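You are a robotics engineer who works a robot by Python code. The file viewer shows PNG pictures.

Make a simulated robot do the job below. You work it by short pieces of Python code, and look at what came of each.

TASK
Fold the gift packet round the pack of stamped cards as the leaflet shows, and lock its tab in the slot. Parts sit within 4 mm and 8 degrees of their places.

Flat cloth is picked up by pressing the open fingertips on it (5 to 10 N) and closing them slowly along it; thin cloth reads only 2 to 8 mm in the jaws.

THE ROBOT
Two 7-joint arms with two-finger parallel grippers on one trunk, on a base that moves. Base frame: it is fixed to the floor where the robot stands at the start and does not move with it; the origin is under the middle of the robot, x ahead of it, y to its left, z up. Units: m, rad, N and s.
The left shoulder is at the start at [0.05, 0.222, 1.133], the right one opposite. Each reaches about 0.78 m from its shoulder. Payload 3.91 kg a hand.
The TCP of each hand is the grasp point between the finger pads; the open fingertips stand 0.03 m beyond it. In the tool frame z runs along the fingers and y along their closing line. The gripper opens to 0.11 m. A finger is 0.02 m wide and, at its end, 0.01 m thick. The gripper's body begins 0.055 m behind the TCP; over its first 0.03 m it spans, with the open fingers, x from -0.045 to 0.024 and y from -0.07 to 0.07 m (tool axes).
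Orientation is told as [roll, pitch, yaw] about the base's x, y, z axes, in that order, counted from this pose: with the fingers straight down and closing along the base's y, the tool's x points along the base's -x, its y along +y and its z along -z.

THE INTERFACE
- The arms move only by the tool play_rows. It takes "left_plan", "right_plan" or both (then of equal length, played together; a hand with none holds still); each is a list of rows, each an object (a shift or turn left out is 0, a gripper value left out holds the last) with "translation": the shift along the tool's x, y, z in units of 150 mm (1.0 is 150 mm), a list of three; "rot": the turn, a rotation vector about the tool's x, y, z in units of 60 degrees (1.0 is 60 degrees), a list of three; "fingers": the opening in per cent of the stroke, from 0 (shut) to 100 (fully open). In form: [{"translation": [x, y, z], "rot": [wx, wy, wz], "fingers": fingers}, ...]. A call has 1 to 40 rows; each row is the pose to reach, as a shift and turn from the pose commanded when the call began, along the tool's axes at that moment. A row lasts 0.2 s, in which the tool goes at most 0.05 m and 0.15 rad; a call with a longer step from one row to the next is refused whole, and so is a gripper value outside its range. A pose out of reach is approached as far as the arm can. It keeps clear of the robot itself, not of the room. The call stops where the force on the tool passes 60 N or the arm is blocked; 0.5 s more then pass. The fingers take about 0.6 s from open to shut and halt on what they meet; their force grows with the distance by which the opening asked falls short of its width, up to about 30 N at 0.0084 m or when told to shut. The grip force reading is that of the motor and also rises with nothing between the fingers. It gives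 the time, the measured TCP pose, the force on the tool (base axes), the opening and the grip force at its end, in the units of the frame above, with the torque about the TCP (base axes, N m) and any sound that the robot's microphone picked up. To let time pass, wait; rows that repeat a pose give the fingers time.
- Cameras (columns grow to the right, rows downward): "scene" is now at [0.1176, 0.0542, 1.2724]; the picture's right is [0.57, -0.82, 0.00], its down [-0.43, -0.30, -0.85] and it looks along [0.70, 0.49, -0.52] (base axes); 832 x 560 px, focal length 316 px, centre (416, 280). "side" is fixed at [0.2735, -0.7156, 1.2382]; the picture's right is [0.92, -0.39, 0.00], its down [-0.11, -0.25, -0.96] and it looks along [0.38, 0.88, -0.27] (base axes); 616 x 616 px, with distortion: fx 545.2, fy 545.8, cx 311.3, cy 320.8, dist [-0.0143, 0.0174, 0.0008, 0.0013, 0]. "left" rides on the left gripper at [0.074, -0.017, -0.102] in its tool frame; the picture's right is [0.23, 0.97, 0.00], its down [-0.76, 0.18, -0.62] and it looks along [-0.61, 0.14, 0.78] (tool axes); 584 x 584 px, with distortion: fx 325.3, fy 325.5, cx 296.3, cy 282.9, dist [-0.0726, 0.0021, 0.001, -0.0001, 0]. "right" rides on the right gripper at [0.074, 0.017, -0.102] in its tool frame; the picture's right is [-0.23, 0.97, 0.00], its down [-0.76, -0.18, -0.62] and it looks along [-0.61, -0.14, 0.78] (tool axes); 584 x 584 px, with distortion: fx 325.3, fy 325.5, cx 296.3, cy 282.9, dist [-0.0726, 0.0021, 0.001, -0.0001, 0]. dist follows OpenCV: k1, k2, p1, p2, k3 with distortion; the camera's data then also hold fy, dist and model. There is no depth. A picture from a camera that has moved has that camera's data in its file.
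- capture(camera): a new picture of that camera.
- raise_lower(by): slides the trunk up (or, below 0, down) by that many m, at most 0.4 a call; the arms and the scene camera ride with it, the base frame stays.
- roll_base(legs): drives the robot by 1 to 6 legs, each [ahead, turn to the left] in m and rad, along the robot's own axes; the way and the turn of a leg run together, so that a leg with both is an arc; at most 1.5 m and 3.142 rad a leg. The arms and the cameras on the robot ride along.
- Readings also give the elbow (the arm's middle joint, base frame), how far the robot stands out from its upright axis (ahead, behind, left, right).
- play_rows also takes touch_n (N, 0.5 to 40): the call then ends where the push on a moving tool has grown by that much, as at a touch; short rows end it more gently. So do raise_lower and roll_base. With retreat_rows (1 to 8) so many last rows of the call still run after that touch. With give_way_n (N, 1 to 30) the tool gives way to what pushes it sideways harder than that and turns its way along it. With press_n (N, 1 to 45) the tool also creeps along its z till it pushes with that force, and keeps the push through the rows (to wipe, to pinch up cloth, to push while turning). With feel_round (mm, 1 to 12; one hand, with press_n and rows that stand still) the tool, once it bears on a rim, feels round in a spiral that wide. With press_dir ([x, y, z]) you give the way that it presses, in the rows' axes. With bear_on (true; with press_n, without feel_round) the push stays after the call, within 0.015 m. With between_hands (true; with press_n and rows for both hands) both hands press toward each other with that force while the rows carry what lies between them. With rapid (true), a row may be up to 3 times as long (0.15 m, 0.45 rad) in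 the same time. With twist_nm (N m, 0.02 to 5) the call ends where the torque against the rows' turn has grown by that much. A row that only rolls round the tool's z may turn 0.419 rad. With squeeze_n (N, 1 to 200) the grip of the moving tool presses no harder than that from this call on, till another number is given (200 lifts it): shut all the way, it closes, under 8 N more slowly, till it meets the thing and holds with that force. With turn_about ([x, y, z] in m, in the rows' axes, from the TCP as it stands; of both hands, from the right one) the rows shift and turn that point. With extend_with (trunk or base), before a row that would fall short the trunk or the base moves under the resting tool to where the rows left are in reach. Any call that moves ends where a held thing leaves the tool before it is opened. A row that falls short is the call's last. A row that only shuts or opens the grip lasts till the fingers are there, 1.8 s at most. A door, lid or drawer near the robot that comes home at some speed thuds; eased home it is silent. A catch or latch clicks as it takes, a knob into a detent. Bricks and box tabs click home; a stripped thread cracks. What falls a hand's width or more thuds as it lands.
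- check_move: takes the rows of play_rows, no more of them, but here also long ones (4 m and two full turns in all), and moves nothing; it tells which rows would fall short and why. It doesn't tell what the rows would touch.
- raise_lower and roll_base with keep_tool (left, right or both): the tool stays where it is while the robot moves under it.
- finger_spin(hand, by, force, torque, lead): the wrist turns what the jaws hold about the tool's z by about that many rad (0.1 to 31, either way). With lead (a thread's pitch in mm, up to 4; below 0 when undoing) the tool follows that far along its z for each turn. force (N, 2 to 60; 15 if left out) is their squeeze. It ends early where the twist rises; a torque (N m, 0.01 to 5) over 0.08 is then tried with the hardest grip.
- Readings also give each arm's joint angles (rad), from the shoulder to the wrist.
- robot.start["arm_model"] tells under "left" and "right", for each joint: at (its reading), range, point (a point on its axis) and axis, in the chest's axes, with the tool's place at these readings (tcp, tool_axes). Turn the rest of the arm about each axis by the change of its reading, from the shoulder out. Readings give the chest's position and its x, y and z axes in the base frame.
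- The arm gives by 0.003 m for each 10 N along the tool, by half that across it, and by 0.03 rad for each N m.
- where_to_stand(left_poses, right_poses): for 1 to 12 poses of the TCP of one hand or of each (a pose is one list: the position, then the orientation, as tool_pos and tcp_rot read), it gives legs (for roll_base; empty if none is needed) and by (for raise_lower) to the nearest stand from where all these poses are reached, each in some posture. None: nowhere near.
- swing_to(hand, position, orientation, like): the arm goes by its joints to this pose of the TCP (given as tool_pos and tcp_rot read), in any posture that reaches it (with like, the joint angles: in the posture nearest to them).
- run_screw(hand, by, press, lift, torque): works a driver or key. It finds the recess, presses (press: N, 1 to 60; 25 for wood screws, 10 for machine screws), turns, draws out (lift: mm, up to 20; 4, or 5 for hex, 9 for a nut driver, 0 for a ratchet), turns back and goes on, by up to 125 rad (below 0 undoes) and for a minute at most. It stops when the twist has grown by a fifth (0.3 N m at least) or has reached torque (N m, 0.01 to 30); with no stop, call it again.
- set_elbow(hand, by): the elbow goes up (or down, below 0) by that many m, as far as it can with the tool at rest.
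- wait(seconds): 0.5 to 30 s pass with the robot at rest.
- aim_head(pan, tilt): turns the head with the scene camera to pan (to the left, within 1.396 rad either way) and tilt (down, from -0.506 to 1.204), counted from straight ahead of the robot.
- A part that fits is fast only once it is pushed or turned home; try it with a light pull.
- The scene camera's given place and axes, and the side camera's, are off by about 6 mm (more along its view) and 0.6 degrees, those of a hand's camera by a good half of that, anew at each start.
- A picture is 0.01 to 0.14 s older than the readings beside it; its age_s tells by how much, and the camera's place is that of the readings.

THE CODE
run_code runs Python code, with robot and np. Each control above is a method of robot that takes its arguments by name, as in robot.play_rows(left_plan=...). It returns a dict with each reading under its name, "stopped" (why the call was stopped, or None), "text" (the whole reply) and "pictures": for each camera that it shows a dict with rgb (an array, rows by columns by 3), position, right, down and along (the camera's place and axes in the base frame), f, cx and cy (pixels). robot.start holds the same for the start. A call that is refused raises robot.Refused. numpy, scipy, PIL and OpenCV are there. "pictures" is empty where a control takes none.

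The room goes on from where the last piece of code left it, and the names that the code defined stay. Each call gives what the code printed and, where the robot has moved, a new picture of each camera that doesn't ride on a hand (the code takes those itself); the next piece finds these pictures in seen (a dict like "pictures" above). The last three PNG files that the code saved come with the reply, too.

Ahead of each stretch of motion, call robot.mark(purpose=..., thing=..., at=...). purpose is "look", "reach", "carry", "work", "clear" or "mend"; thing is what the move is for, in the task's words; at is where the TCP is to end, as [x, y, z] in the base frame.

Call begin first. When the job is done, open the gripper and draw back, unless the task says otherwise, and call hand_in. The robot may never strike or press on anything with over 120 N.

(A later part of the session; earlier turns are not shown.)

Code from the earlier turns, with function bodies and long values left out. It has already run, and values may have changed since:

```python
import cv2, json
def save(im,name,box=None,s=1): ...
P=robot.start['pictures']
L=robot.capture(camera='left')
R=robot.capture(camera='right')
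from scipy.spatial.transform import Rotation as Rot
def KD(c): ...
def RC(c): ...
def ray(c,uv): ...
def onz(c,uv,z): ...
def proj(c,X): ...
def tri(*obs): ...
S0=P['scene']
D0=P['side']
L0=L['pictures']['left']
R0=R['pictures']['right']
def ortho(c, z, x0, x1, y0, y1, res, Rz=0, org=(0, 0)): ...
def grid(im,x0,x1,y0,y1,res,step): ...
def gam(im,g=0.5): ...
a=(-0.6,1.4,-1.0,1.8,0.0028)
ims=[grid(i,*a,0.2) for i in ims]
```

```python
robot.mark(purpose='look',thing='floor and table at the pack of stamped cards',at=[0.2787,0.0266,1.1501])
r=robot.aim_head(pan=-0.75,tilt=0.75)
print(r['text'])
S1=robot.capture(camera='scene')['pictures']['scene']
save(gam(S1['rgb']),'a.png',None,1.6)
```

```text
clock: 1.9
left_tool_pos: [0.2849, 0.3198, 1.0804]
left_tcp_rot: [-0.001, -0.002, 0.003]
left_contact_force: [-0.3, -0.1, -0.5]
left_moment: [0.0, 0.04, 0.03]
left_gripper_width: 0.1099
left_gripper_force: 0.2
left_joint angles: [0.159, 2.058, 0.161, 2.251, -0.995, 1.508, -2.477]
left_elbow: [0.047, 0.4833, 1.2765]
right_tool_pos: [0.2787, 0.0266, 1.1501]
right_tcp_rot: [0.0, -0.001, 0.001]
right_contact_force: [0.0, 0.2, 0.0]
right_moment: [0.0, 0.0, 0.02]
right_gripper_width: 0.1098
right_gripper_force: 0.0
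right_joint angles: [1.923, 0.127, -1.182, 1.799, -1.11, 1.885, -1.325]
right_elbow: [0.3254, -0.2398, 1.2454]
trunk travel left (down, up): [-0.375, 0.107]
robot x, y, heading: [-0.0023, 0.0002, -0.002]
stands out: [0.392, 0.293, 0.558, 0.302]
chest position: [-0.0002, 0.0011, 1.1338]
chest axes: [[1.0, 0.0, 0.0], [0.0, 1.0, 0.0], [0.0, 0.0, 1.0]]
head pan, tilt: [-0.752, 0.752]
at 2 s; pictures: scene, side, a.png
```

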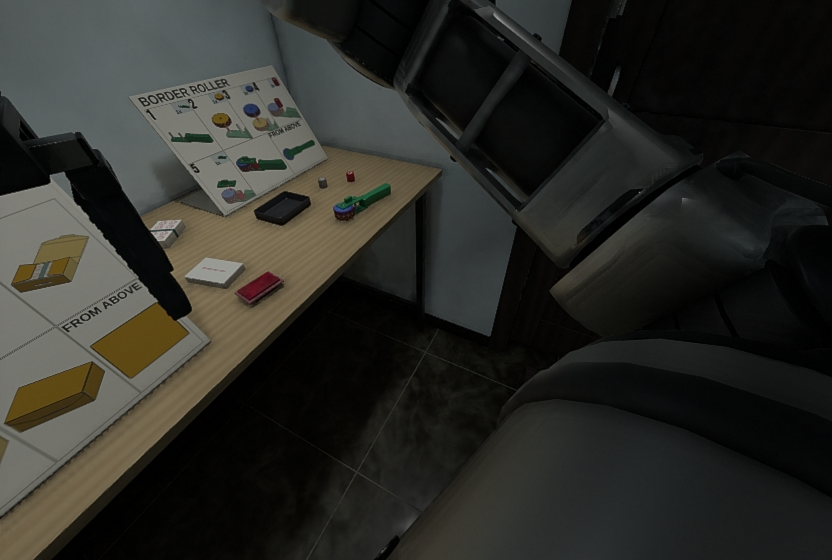

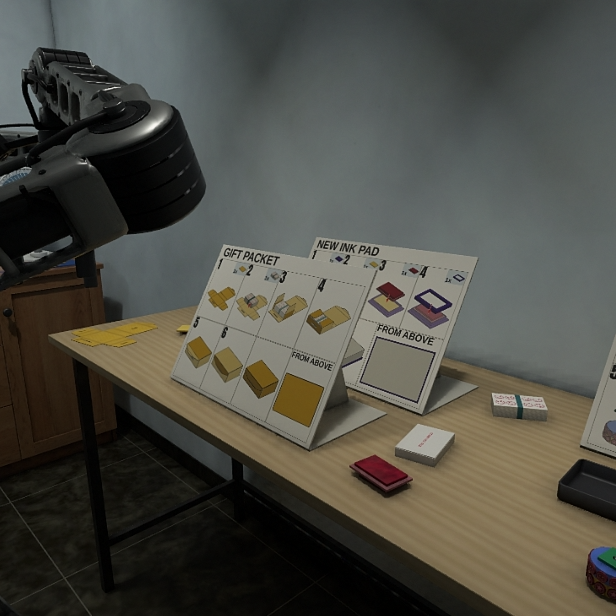

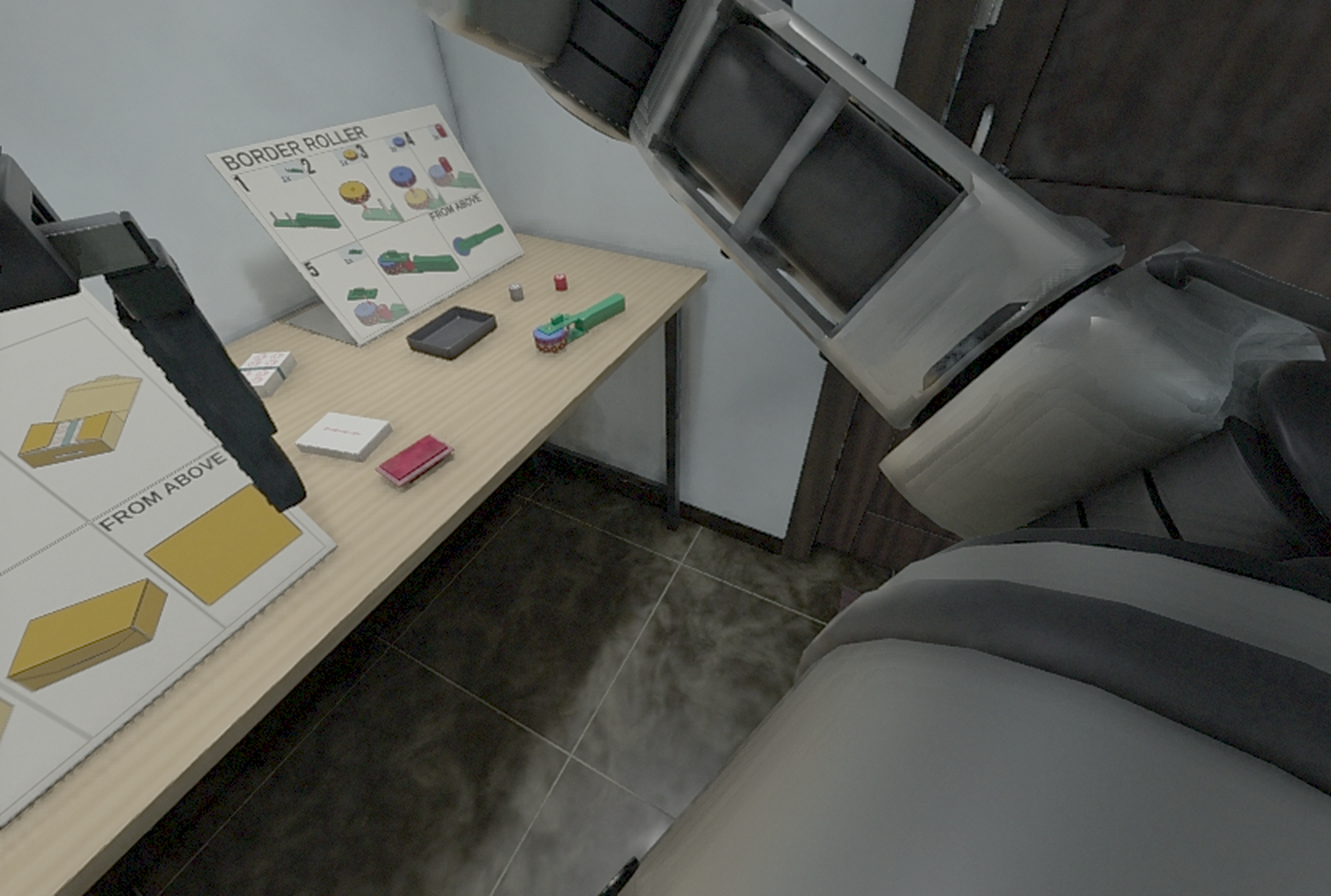

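```python
sd=lambda x,y:(380+x/6-0.5,370+y/6-0.5); sc=lambda x,y:(610+x/6-0.5,260+y/6-0.5)
print(tri((D0,sd(974,162)),(S0,sc(243,135))))
print(tri((D0,sd(1005,238)),(S0,sc(366,200))))
print(tri((D0,sd(685,210)),(S0,sc(200,246))))
print(tri((D0,sd(680,275)),(S0,sc(182,287))))
print('leaf top L',tri((S0,(389,203)),(D0,(223,244))))
print('leaf2 top L',tri((S0,(439,176)),(D0,(316.5,237))))
for n,uv in dict(tr=(376,270),).items(): print(n,onz(D0,uv,1.06))
print('table right corner',onz(S1,(442,169),0.815),'leg',onz(S1,(421,331),0))
print('roller leaflet BL',onz(S1,(224,216),0.815), 'BR',onz(S1,(327,158),0.815),'foot',onz(S1,(180,203),0.815))
print('cab',onz(D0,(117,438),0),onz(D0,(0,478),0))
save(S1['rgb'],'a.png',(130,190,250,300),8)
save(S1['rgb'],'b.png',(0,200,220,450),5)
print({a:b for a,b in S1.items() if a!='rgb'})
```

```text
(array([ 1.0135, -0.0433,  0.843 ]), [0.004598552109402015, 0.004598552109402101])
(array([ 0.9821, -0.0864,  0.8431]), [0.005252955939832474, 0.005252955939832241])
(array([ 0.9117, -0.0346,  0.8416]), [0.004259341737617047, 0.00425934173761697])
(array([ 0.9121, -0.035 ,  0.8213]), [0.004593982674282588, 0.004593982674282569])
leaf top L (array([0.5562, 0.4228, 1.083 ]), [0.004314621990563561, 0.004314621990563524])
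leaf2 top L (array([0.7867, 0.4552, 1.0825]), [0.004041900547651366, 0.00404190054765137])
tr [0.7552 0.1208 1.06  ]
table right corner [ 0.7761 -0.8039  0.815 ] leg [ 0.796  -0.7403  0.    ]
roller leaflet BL [ 0.9653 -0.1816  0.815 ] BR [ 1.1101 -0.5774  0.815 ] foot [ 1.1172 -0.1171  0.815 ]
cab [0.3387 1.7886 0.    ] [-0.1345  1.6153  0.    ]
{'position': array([ 0.1036, -0.0595,  1.2542]), 'right': array([-0.6827, -0.7307,  0.    ]), 'down': array([-0.4992,  0.4663, -0.7303]), 'along': array([ 0.5337, -0.4986, -0.6831]), 'f': 315.8, 'cx': 416.0, 'cy': 280.0, 'age_s': 0.037}
at 2 s; pictures: a.png, b.png
```

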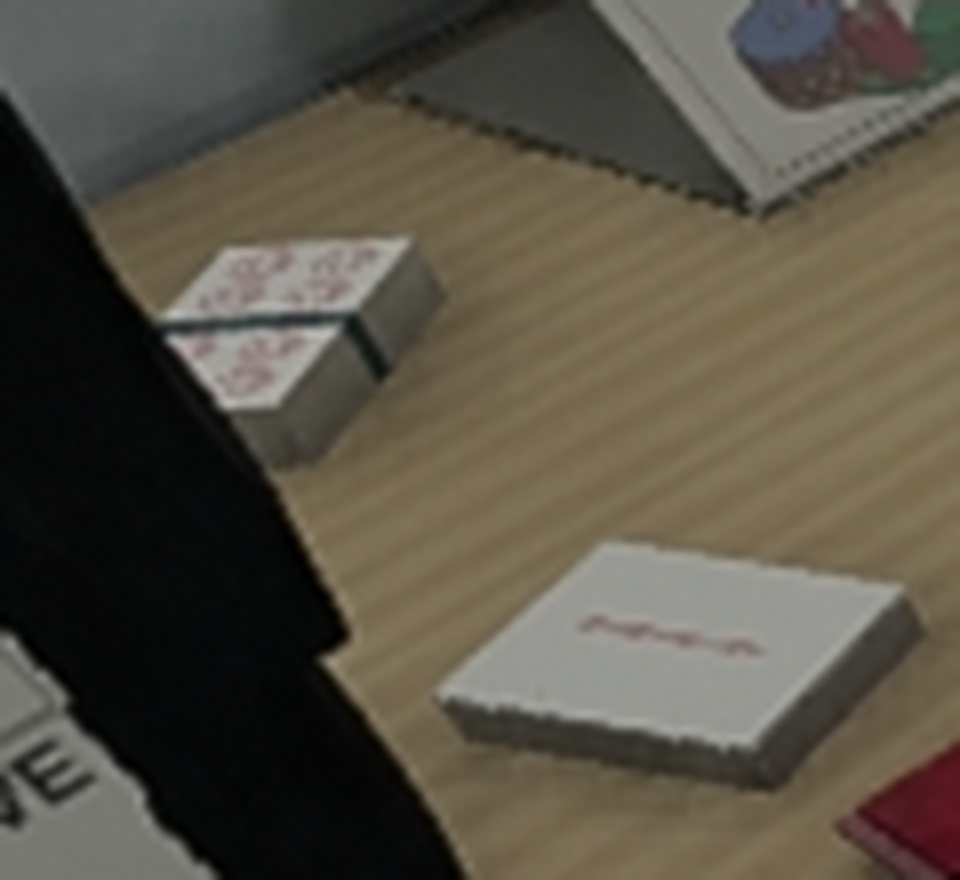

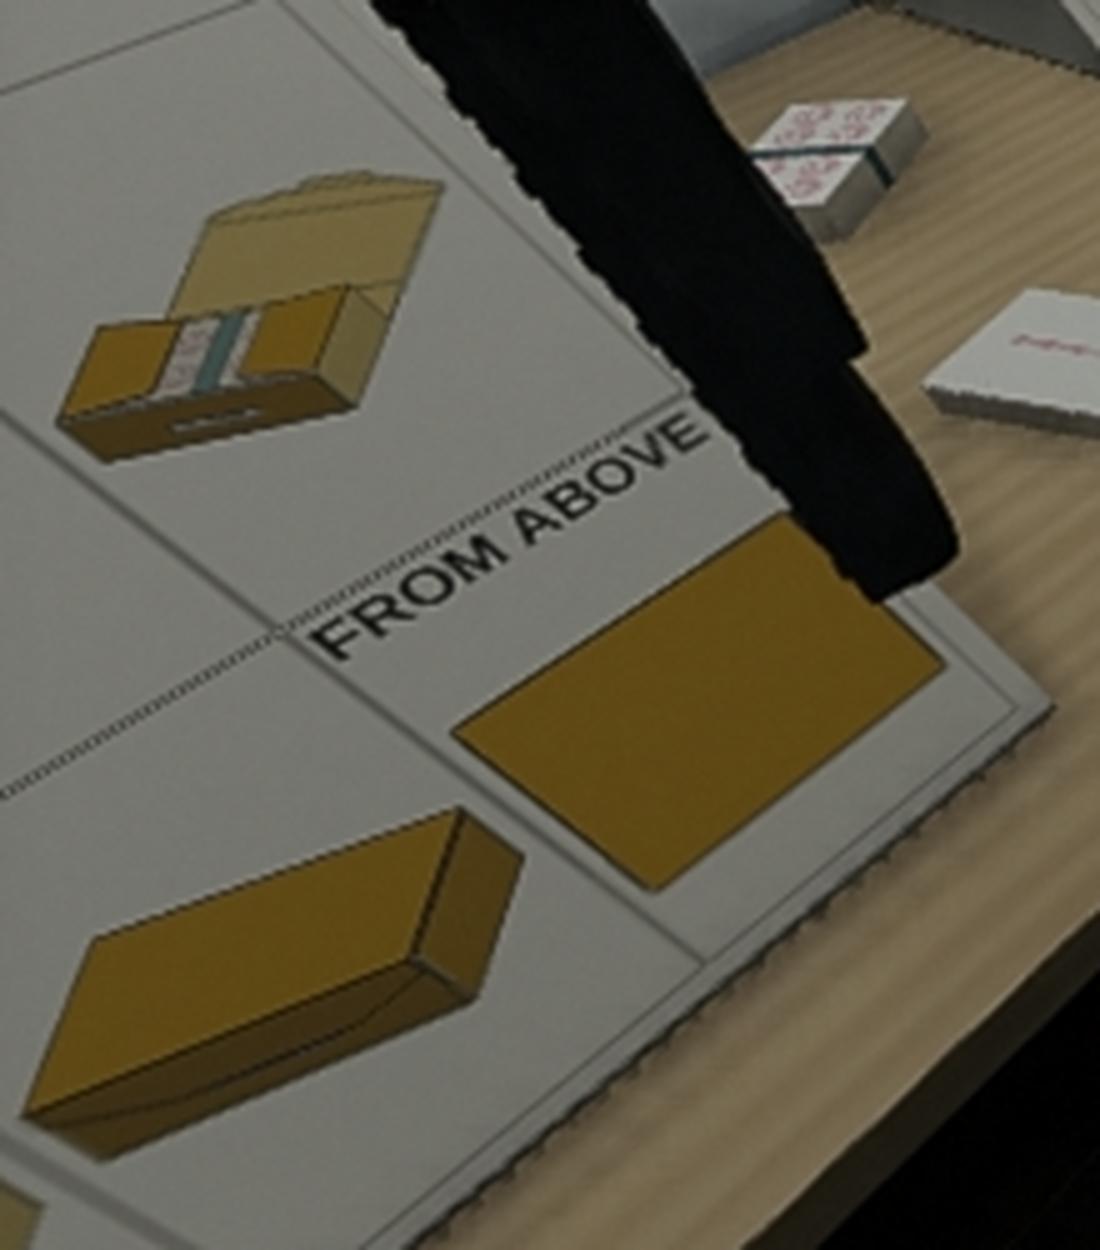

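```python
save(D0['rgb'],'a.png',(40,305,180,360),10)
save(L0['rgb'],'b.png',(504,170,584,330),7)
fr=[]
for i in range(8): fr.append(robot.capture(camera='side')['pictures']['side']['rgb'].astype(float))
Dm=np.mean(fr,0).astype('uint8')
save(gam(Dm,0.7),'c.png',(160,235,380,420),6)
```

```text
at 2 s; pictures: a.png, b.png, c.png
```

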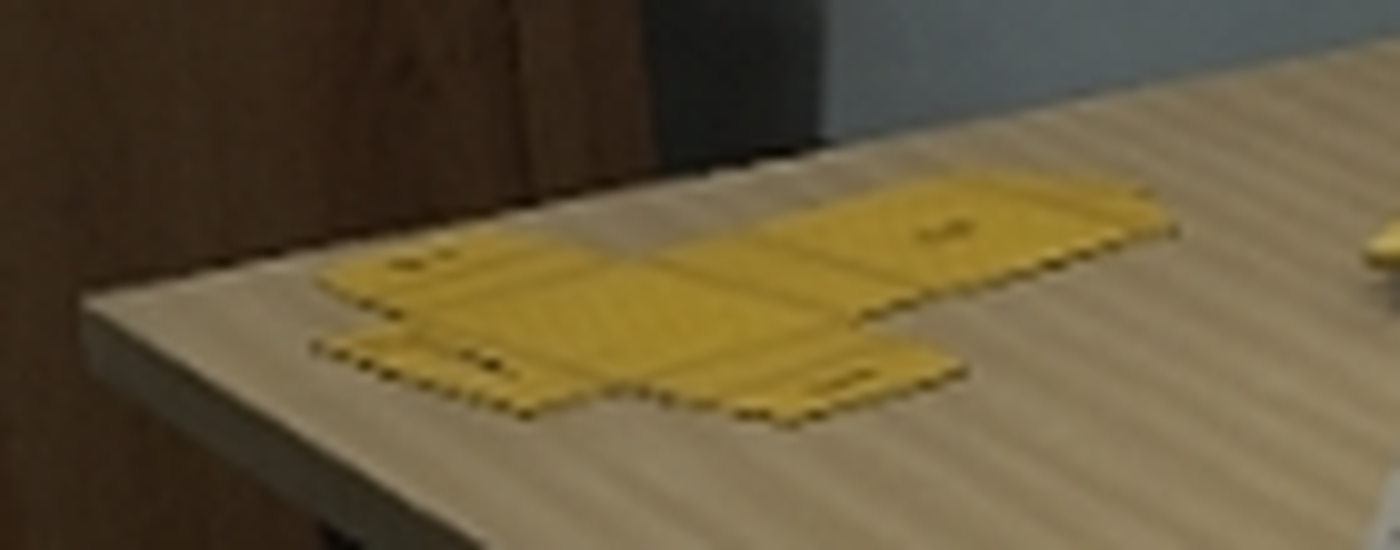

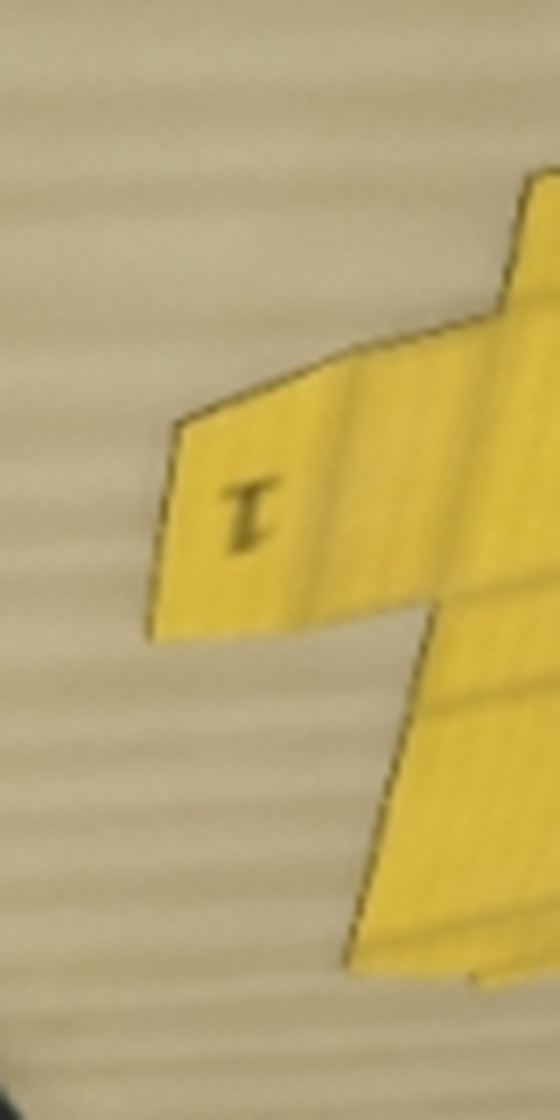

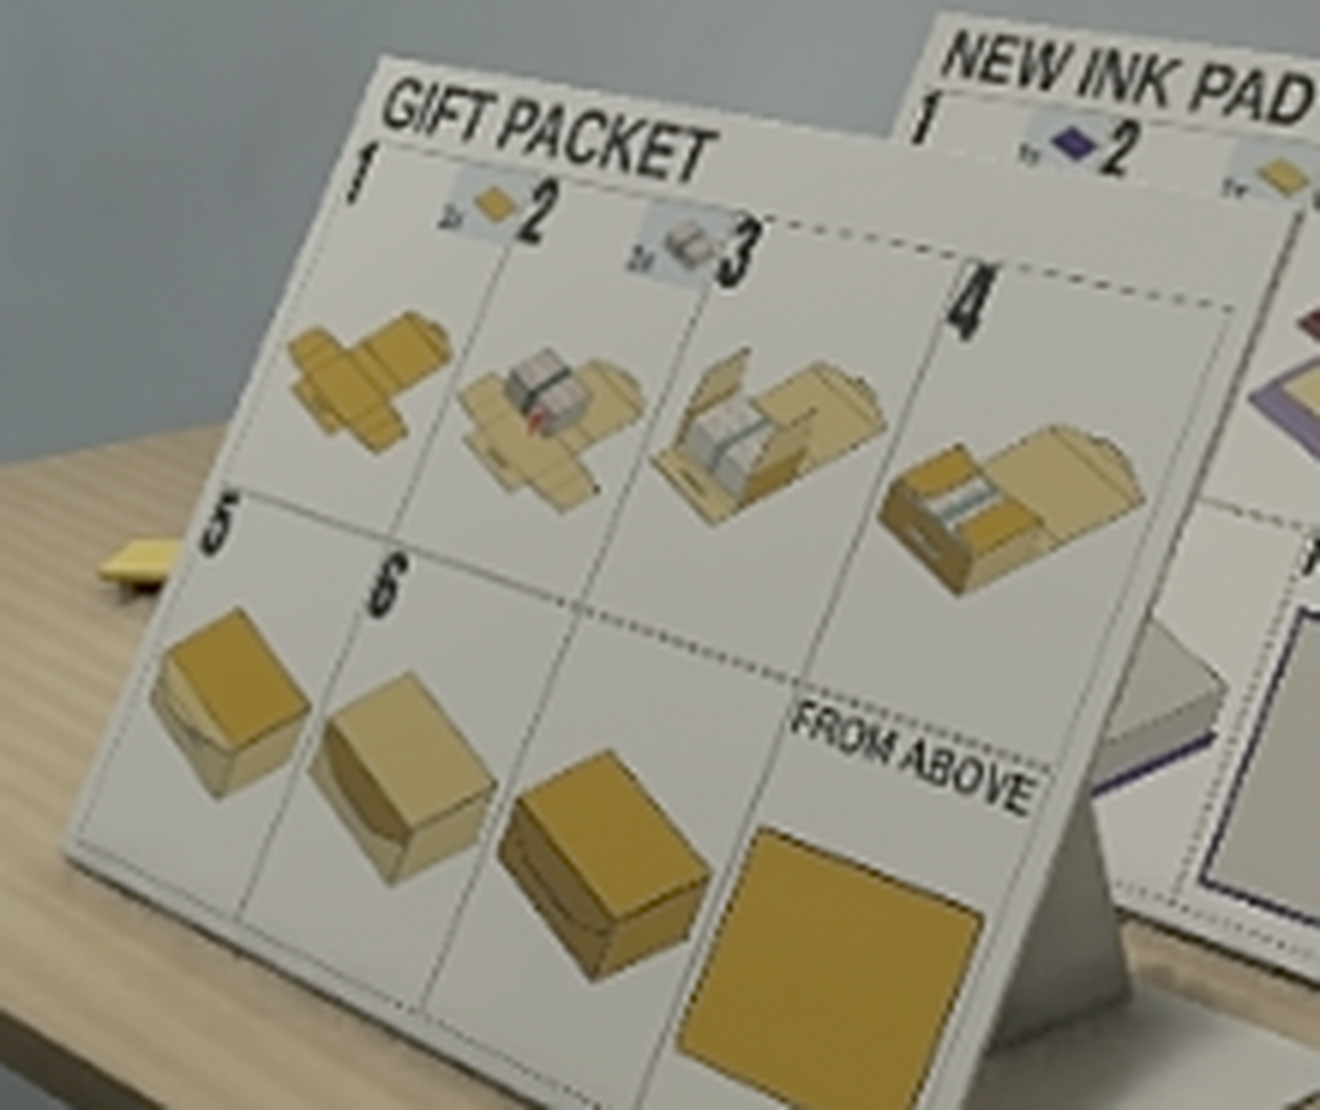

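```python
R00=np.diag([-1.,1,-1])
def rpy2R(r): return Rot.from_euler('xyz',r).as_matrix()@R00
def R2rpy(Rm): return Rot.from_matrix(Rm@R00.T).as_euler('xyz')
print(rpy2R(robot.start['left_tcp_rot']))
d2r=np.pi/180
def Rz(a): return Rot.from_euler('z',a*d2r).as_matrix()
def Ry(a): return Rot.from_euler('y',a*d2r).as_matrix()
def Rx(a): return Rot.from_euler('x',a*d2r).as_matrix()
TH=20.2
uv=lambda p:(Rz(-TH)@np.array([p[0],p[1],0]))[:2]
print('ink BR',uv(onz(D0,(423,414),0.82)),'ink TR',uv(onz(D0,(478,257),1.083)),'gift TR',uv(onz(D0,(376,270),1.083)))
pc=np.array([0.9626,-0.039,0.85])
for hand in ('right','left'):
  for yaw,tilt in ((53.7,0),(53.7,20),(-36.3,0),(-36.3,20),(-36.3,35)):
    Rm=Rz(yaw)@Ry(-tilt)@R00
    r=robot.where_to_stand(**{hand+'_poses':[list(pc)+list(R2rpy(Rm)),list(pc+[0,0,0.1])+list(R2rpy(Rm))]})
    print(hand,yaw,tilt,r['text'])
```

```text
[[-1.    -0.003  0.002]
 [-0.003  1.    -0.001]
 [-0.002 -0.001 -1.   ]]
ink BR [ 0.7522 -0.2632] ink TR [ 0.8835 -0.2694] gift TR [ 0.6548 -0.2273]
right 53.7 0 legs: [[0.0, -0.244], [0.3092, 0.0], [0.0, 1.292]]
by: 0.0
right 53.7 20 legs: [[0.0, 0.244], [0.3092, 0.0], [0.0, 0.279]]
by: 0.0
right -36.3 0 legs: [[0.0, -0.244], [0.3092, 0.0], [0.0, 1.292]]
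by: 0.0
right -36.3 20 legs: [[0.0, 0.244], [0.3092, 0.0], [0.0, 0.279]]
by: 0.0
right -36.3 35 legs: [[0.0, 0.244], [0.3092, 0.0], [0.0, 0.279]]
by: 0.0
left 53.7 0 legs: [[0.0, -0.675], [0.4802, 0.0], [0.0, 0.152]]
by: 0.0
left 53.7 20 legs: [[0.0, -0.675], [0.4802, 0.0], [0.0, 0.414]]
by: 0.0
left -36.3 0 legs: [[0.0, -0.675], [0.4802, 0.0], [0.0, 0.152]]
by: 0.0
left -36.3 20 legs: [[0.0, -0.464], [0.3354, 0.0], [0.0, -0.059]]
by: 0.0
left -36.3 35 legs: [[0.0, -0.541], [0.4373, 0.0], [0.0, 0.541]]
by: 0.0
at 2 s; pictures: scene, side
```

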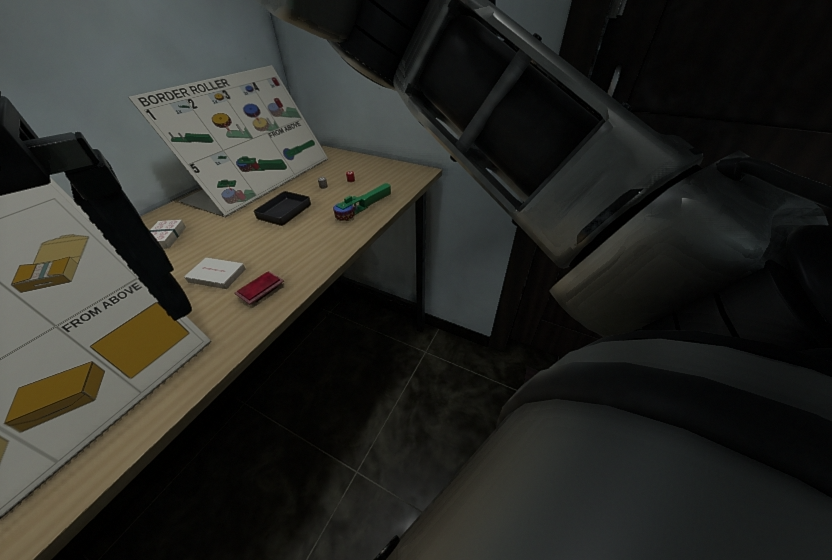

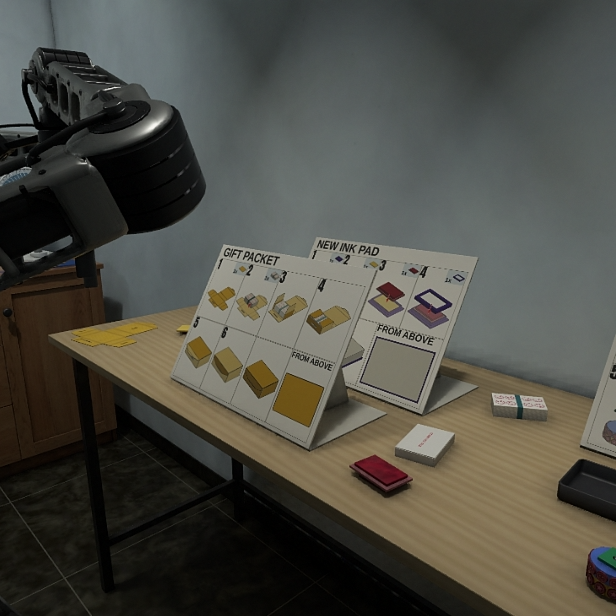

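```python
from scipy.optimize import least_squares
from scipy.spatial.transform import Slerp
AM=robot.start['arm_model']
def fk(hand,q):
    m=AM[hand];T=np.eye(4);pts=[]
    for i in range(7):
        a=np.array(m['axis'][i]);a=a/np.linalg.norm(a);p=np.array(m['point'][i])
        pts.append(T[:3,:3]@p+T[:3,3])
        Ri=Rot.from_rotvec(a*(q[i]-m['at'][i])).as_matrix();Ti=np.eye(4);Ti[:3,:3]=Ri;Ti[:3,3]=p-Ri@p;T=T@Ti
    return T[:3,:3]@np.array(m['tcp'])+T[:3,3],T[:3,:3]@np.array(m['tool_axes']).T,np.array(pts)
ST={}
def upd(r):
    for k,v in r.items():
        if k not in('pictures','text'): ST[k]=v
    return r
upd(robot.start)
def meas(h): return np.array(ST[h+'_tool_pos']),rpy2R(ST[h+'_tcp_rot'])
CMD={}
def sync(*hs):
    for h in hs or ('left','right'): CMD[h]=meas(h)
sync()
def brief(r):
    print('t',r.get('clock'),'stopped',r['stopped'])
    for h in('left','right'):
        print(h,r[h+'_tool_pos'],np.round(np.array(r[h+'_tcp_rot'])/d2r,1),'F',r[h+'_contact_force'],'w',r[h+'_gripper_width'],'g',r[h+'_gripper_force'],'q',r[h+'_joint angles'])
    known=('clock','left_','right_','trunk travel','stands out','chest axes','head pan')
    print([l for l in r['text'].split('\n') if not l.startswith(known)])
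def ik(hand,p,Rm,base,q0=None,cz=1.1338,w=0.02):
    Rb=Rz(base[2]/d2r);c=np.array([base[0],base[1],cz]);pl=Rb.T@(p-c);Rl=Rb.T@Rm
    q0=np.array(ST[hand+'_joint angles'] if q0 is None else q0,float);rg=np.array(AM[hand]['range'])
    def f(q):
        a,b,_=fk(hand,q);return np.r_[(a-pl)*10,Rot.from_matrix(b@Rl.T).as_rotvec()*2,w*(q-q0)]
    s=least_squares(f,np.clip(q0,rg[:,0]+.04,rg[:,1]-.04),bounds=(rg[:,0]+.03,rg[:,1]-.03))
    a,b,pts=fk(hand,s.x)
    return s.x,np.linalg.norm(a-pl),np.linalg.norm(Rot.from_matrix(b@Rl.T).as_rotvec()),pts@Rb.T+c
def torows(h,poses):
    p0,R0_=CMD[h];rows=[]
    for p,Rm,f in poses:
        d={'translation':[float(x) for x in R0_.T@(p-p0)/0.15],'rot':[float(x) for x in Rot.from_matrix(R0_.T@Rm).as_rotvec()/(np.pi/3)]}
        if f is not None:d['fingers']=float(np.clip(f/0.11*100,0,100))
        rows.append(d)
    return rows
def dense(h,wps,v,w,smooth):
    # wps: (p,R,width or None); returns dense samples with cumulative time
    p,Rm=CMD[h];f=FING[h];Ps=[p];Qs=[Rm];Fs=[f];Ts=[0.]
    for wp in wps:
        p2,R2=np.array(wp[0],float),wp[1];f2=wp[2] if len(wp)>2 and wp[2] is not None else f
        vv=wp[3] if len(wp)>3 else v
        rv=Rot.from_matrix(Rm.T@R2).as_rotvec()
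        T=max(np.linalg.norm(p2-p)/vv,np.linalg.norm(rv)/w,abs(f2-f)/0.15,1e-3)
        Ts.append(Ts[-1]+T);Ps.append(p2);Qs.append(R2);Fs.append(f2);p,Rm,f=p2,R2,f2
    return np.array(Ts),np.array(Ps),Slerp(Ts,Rot.from_matrix(Qs)),np.array(Fs)
FING={'left':0.11,'right':0.11}
def sample(h,wps,v=0.2,w=0.6,n=None,blend=0.3):
    Ts,Ps,Sl,Fs=dense(h,wps,v,w,0);T=Ts[-1]
    n=n or max(1,int(np.ceil((T+blend)/0.2)))
    sc=(T+blend)/(n*0.2);out=[]
    for i in range(1,n+1):
        t=i*0.2*sc;tt=np.clip(np.linspace(t-blend,t,9),0,T)
        if i==n: tt[:]=T
        p=np.array([np.interp(tt,Ts,Ps[:,k]).mean() for k in range(3)])
        out.append((p,Sl(tt).mean().as_matrix(),float(np.interp(tt,Ts,Fs).mean())))
    return out
def plan(v=0.2,w=0.6,blend=0.3,**hw):
    n=max(len(sample(h,x,v,w,None,blend)) for h,x in hw.items())
    return {h:sample(h,x,v,w,n,blend) for h,x in hw.items()}
def chk(pl):
    r=robot.check_move(**{h+'_plan':torows(h,x) for h,x in pl.items()});print('n',len(list(pl.values())[0]),r['text']);return r
def play(pl,quiet=False,**kw):
    args={}
    for h,x in pl.items():
        same=all(abs(f-FING[h])<1e-6 for _,_,f in x)
        args[h+'_plan']=torows(h,[(p,Rm,None if same else f) for p,Rm,f in x])
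    r=upd(robot.play_rows(**args,**kw))
    for h,x in pl.items():
        FING[h]=x[-1][2]
        if r['stopped'] or 'press_n' in kw: sync(h)
        else: CMD[h]=(x[-1][0],x[-1][1])
    if not quiet: brief(r)
    return r
def cap(c): return robot.capture(camera=c)['pictures'][c]
Rg=Rz(53.7)@Ry(-20)@R00
print(Rg[:,2])
th,s=0.45,0.25
base=(s*np.sin(th)/th,s*(1-np.cos(th))/th,th)
for dz in(0,0.1,0.25):
    q,e,er,pts=ik('right',pc+[-0.005,-0.007,0.006+dz],Rg,base);print(q,e,er,uv(pts[3]),pts[3,2],uv(pts[5]),pts[5,2])
robot.mark(purpose='reach',thing='pack of stamped cards',at=[0.958,-0.046,0.856])
r=upd(robot.roll_base(legs=[[s,th]]));brief(r);sync()
r=upd(robot.aim_head(pan=-0.55,tilt=0.55))
```

```text
[ 0.2025  0.2756 -0.9397]
[ 1.752   0.8773 -2.27    1.3148 -1.5719  0.6566 -2.972 ] 0.024845731314582228 0.2642494568382817 [ 0.5386 -0.4463] 1.1575029764540479 [ 0.7795 -0.3596] 1.0239898314236653
[ 1.8906  0.9568 -2.1057  1.3925 -1.5717  0.9326 -2.972 ] 0.027823719084777983 0.2875483527143538 [ 0.5184 -0.4626] 1.1824146448325648 [ 0.7797 -0.3558] 1.1216954742738565
[ 1.9601  0.958  -1.7238  1.3257 -1.5711  1.3545 -2.972 ] 0.03770487210378271 0.3378063353397229 [ 0.5135 -0.4618] 1.2020727017673978 [ 0.7729 -0.3531] 1.2671153587475728
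t 4.0 stopped None
left [0.3591, 0.4667, 1.08] [ 0.1 -0.1 26. ] F [-0.1, 0.1, -0.8] w 0.1099 g 0.0 q [0.157, 2.058, 0.162, 2.251, -0.993, 1.508, -2.475]
right [0.4804, 0.2, 1.1487] [ 0.  -0.1 26. ] F [0.2, 1.0, 0.6] w 0.1098 g 0.0 q [1.923, 0.127, -1.182, 1.799, -1.112, 1.885, -1.326]
['robot x, y, heading: [0.242, 0.0562, 0.452]', 'chest position: [0.2405, 0.054, 1.1327]']
at 5 s; pictures: scene, side
```

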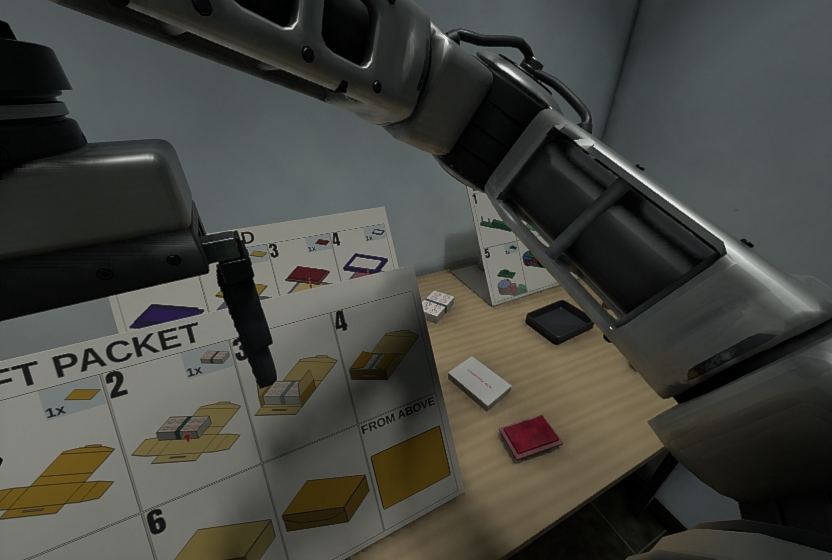

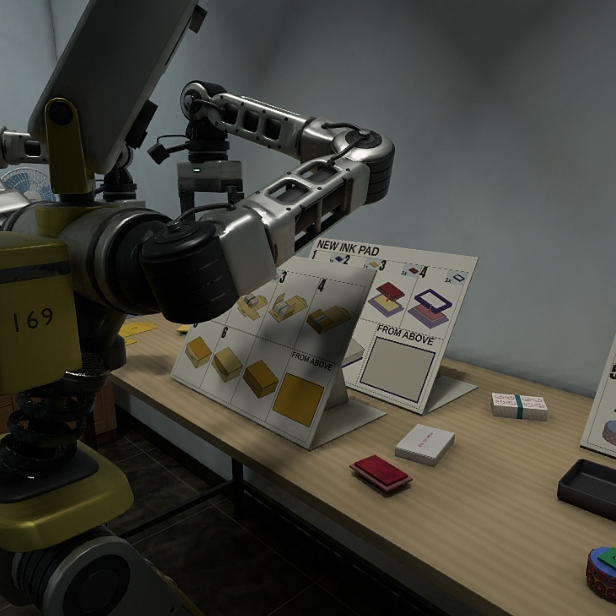

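```python
def avg(c,n=8):
    ps=[cap(c) for _ in range(n)];d=dict(ps[-1]);d['rgb']=np.mean([p['rgb'].astype(float) for p in ps],0).round().astype('uint8');return d
S2=avg('scene');L2=avg('left');R2=avg('right')
save(gam(S2['rgb'],0.6),'a.png',(0,310,440,560),3.5)
save(np.hstack([L2['rgb'],R2['rgb']]),'b.png',None,1.5)
save(gam(S2['rgb'],0.6),'c.png',(240,280,470,450),6)
```

```text
at 5 s; pictures: a.png, b.png, c.png
```

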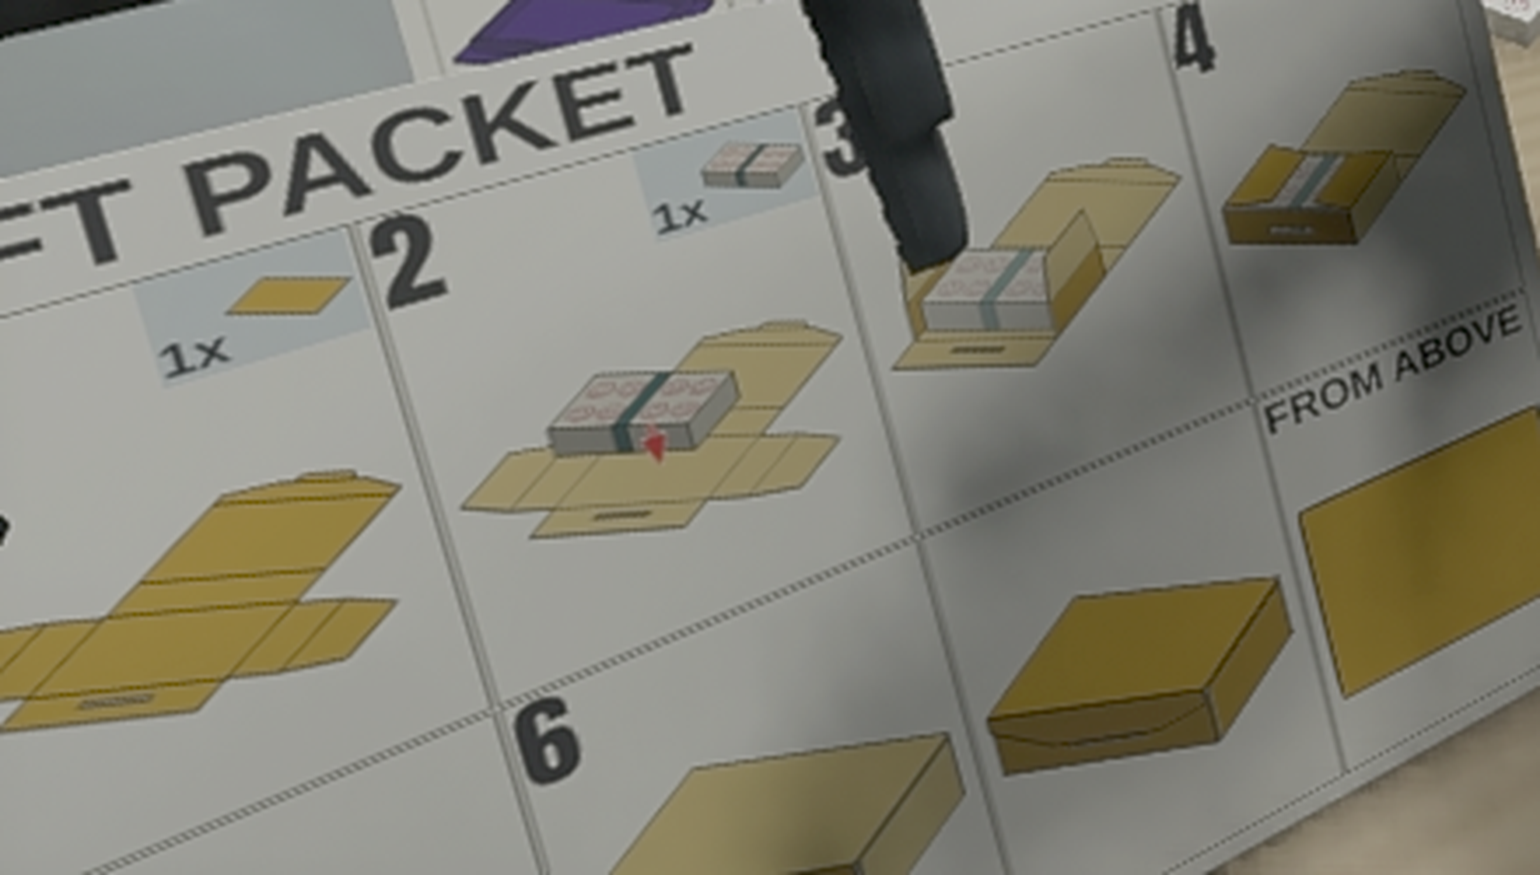

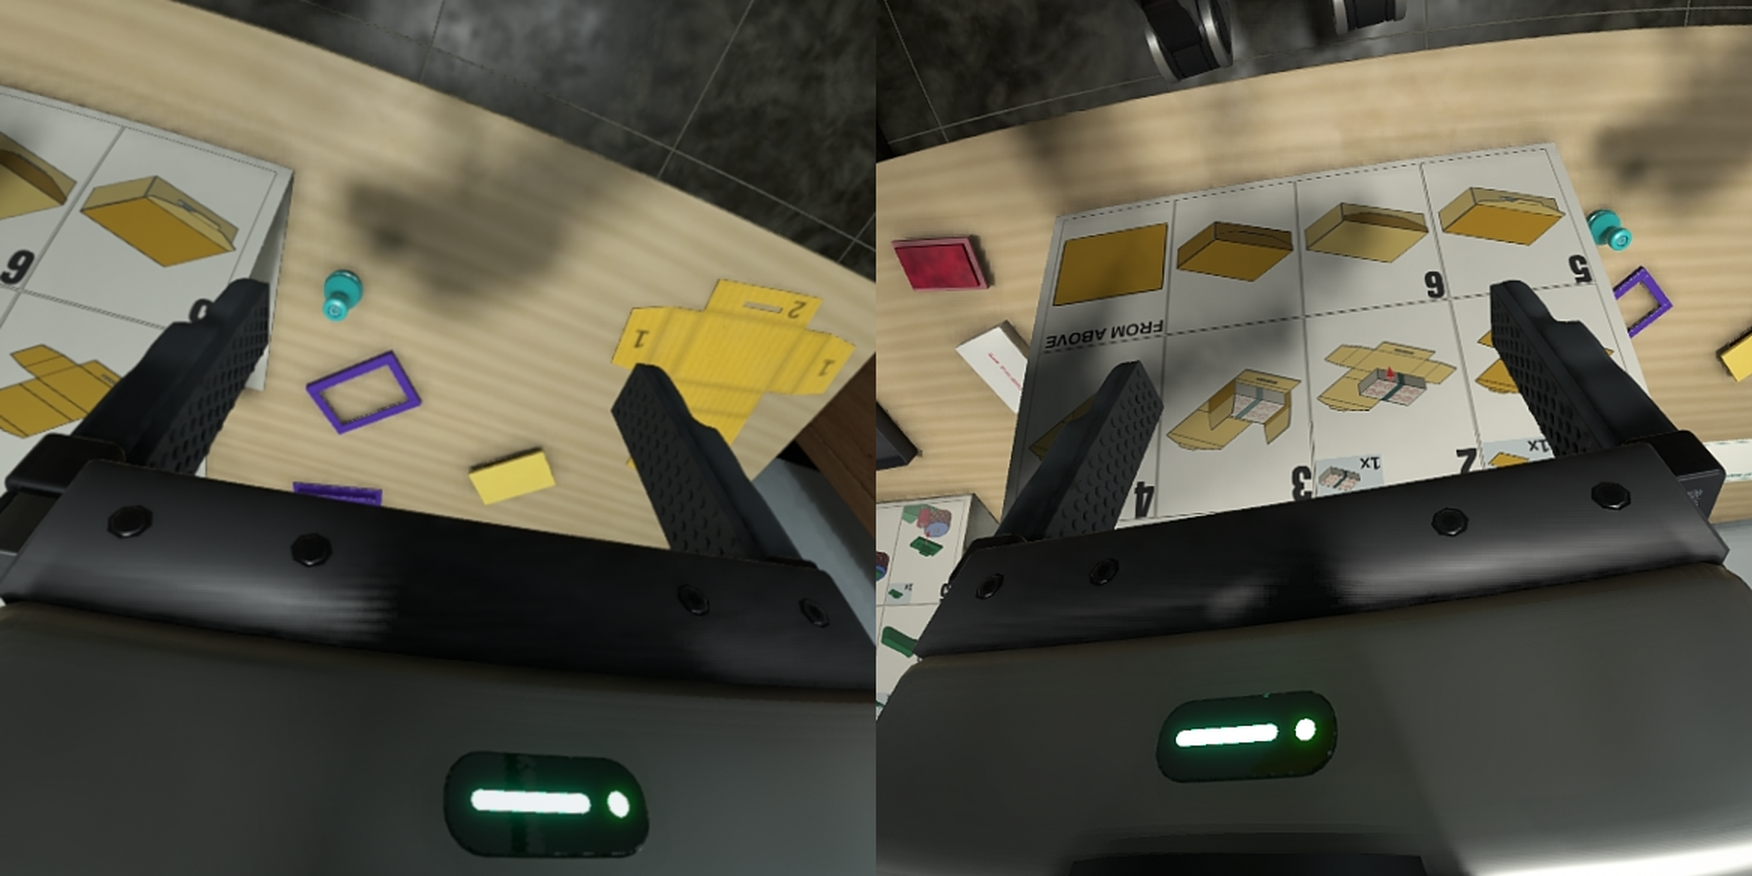

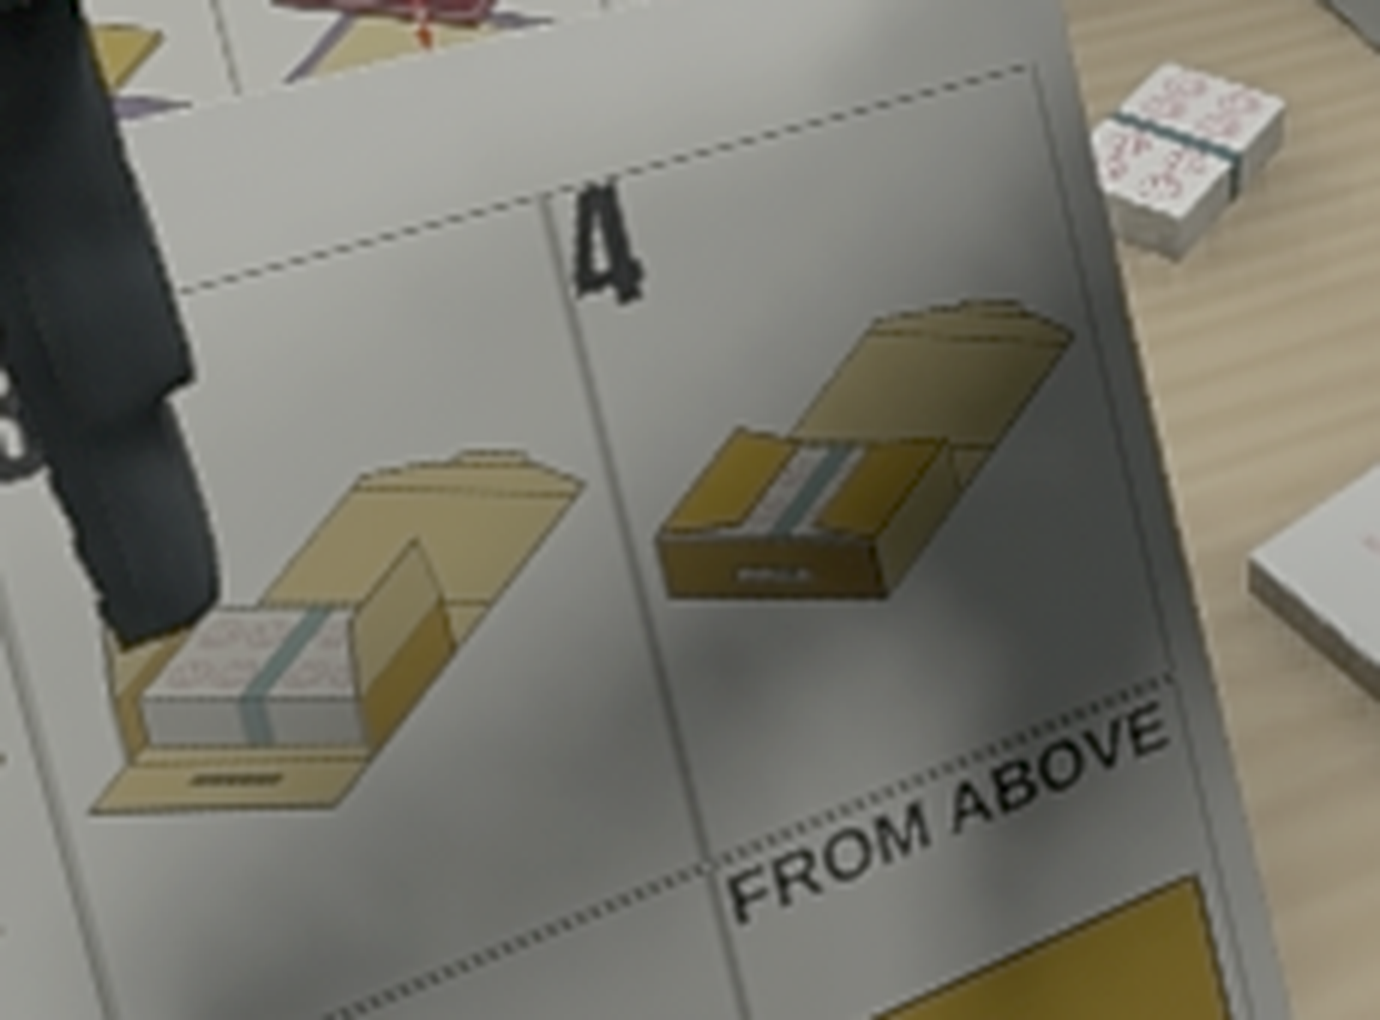

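```python
save(np.rot90(L2['rgb'][100:190,40:170],2).copy(),'a.png',None,9)
save(np.rot90(L2['rgb'][170:330,395:584],2).copy(),'b.png',None,7)
s2=lambda x,y:(240+x/6-0.5,280+y/6-0.5)
print(tri((D0,sd(974,162)),(S2,s2(1170,62))))
print(tri((D0,sd(1005,238)),(S2,s2(1286,103))))
print(tri((D0,sd(685,210)),(S2,s2(1178,217))))
print(tri((D0,sd(680,275)),(S2,s2(1176,260))))
base=ST['robot x, y, heading']
for yaw,tilt,q0 in((53.7,20,[1.75,.9,-2.2,1.3,1.57,-.66,0]),(53.7,10,[1.75,.9,-2.2,1.3,1.57,-.66,0]),(-126.3,-15,[1.75,.9,-2.2,1.3,-1.57,.66,0]),(-36.3,0,[1.75,.9,-2.2,1.3,-1.57,.66,-2])):
  for dz in(0,0.1,0.25):
    q,e,er,pts=ik('right',pc+[-0.005,-0.007,0.006+dz],Rz(yaw)@Ry(-tilt)@R00,base,q0);print(yaw,q,round(e,4),round(er,3),uv(pts[3]),pts[3,2].round(3),uv(pts[5]),pts[5,2].round(3))
```

```text
(array([ 1.0118, -0.0453,  0.8426]), [0.0034113478546662465, 0.003411347854666023])
(array([ 0.9809, -0.0875,  0.8411]), [0.002945819902862895, 0.0029458199028628497])
(array([ 0.9133, -0.0337,  0.8397]), [0.0035589085188704643, 0.0035589085188702093])
(array([ 0.914 , -0.0337,  0.8189]), [0.0036369483004503812, 0.00363694830045058])
53.7 [ 1.5389  0.8136 -1.943   0.8802  1.9979 -0.946  -0.5351] 0.0 0.0 [ 0.5532 -0.4273] 1.12 [ 0.8286 -0.4096] 1.035
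53.7 [ 1.768   0.856  -1.9733  0.961   1.9779 -1.1242 -0.4645] 0.0 0.0 [ 0.5431 -0.4376] 1.167 [ 0.8286 -0.4096] 1.135
53.7 [ 2.0064  0.75   -1.9277  0.7621  1.9919 -1.4551 -0.4959] 0.0 0.0 [ 0.5461 -0.4136] 1.225 [ 0.8285 -0.4096] 1.285
53.7 [ 1.532   0.6723 -1.9612  0.6767  1.9768 -1.1405 -0.5488] 0.0001 0.0 [ 0.576  -0.3921] 1.117 [ 0.8552 -0.392 ] 1.043
53.7 [ 1.7488  0.7141 -1.9897  0.7622  1.9658 -1.3094 -0.4945] 0.0 0.0 [ 0.5678 -0.4033] 1.168 [ 0.8552 -0.392 ] 1.143
53.7 [ 1.9477  0.551  -1.9348  0.4336  1.9522 -1.6506 -0.6115] 0.0001 0.001 [ 0.5764 -0.361 ] 1.224 [ 0.8551 -0.392 ] 1.293
-126.3 [ 1.5415  0.7479 -1.9569  0.7909 -1.1544  1.0408 -0.5335] 0.0 0.0 [ 0.5645 -0.4114] 1.119 [ 0.8417 -0.4009] 1.04
-126.3 [ 1.7633  0.7886 -1.9844  0.8711 -1.1688  1.2155 -0.4732] 0.0 0.0 [ 0.5552 -0.4218] 1.169 [ 0.8417 -0.4009] 1.14
-126.3 [ 1.9852  0.6627 -1.9362  0.6265 -1.1626  1.5485 -0.538 ] 0.0001 0.0 [ 0.5601 -0.3913] 1.226 [ 0.8417 -0.4009] 1.289
-36.3 [ 1.4517  0.42   -1.9219  0.2193 -1.202   1.3769 -2.27  ] 0.0006 0.003 [ 0.6017 -0.3225] 1.094 [ 0.8819 -0.3736] 1.046
-36.3 [ 1.6829  0.5155 -1.9917  0.4271 -1.1976  1.5114 -2.1733] 0.0001 0.001 [ 0.5951 -0.3499] 1.156 [ 0.8826 -0.3738] 1.146
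-36.3 [ 1.8881  0.3744 -1.9576  0.142  -1.268   1.7849 -2.3044] 0.0087 0.04 [ 0.5958 -0.3104] 1.215 [ 0.8672 -0.3703] 1.293
at 5 s; pictures: a.png, b.png
```

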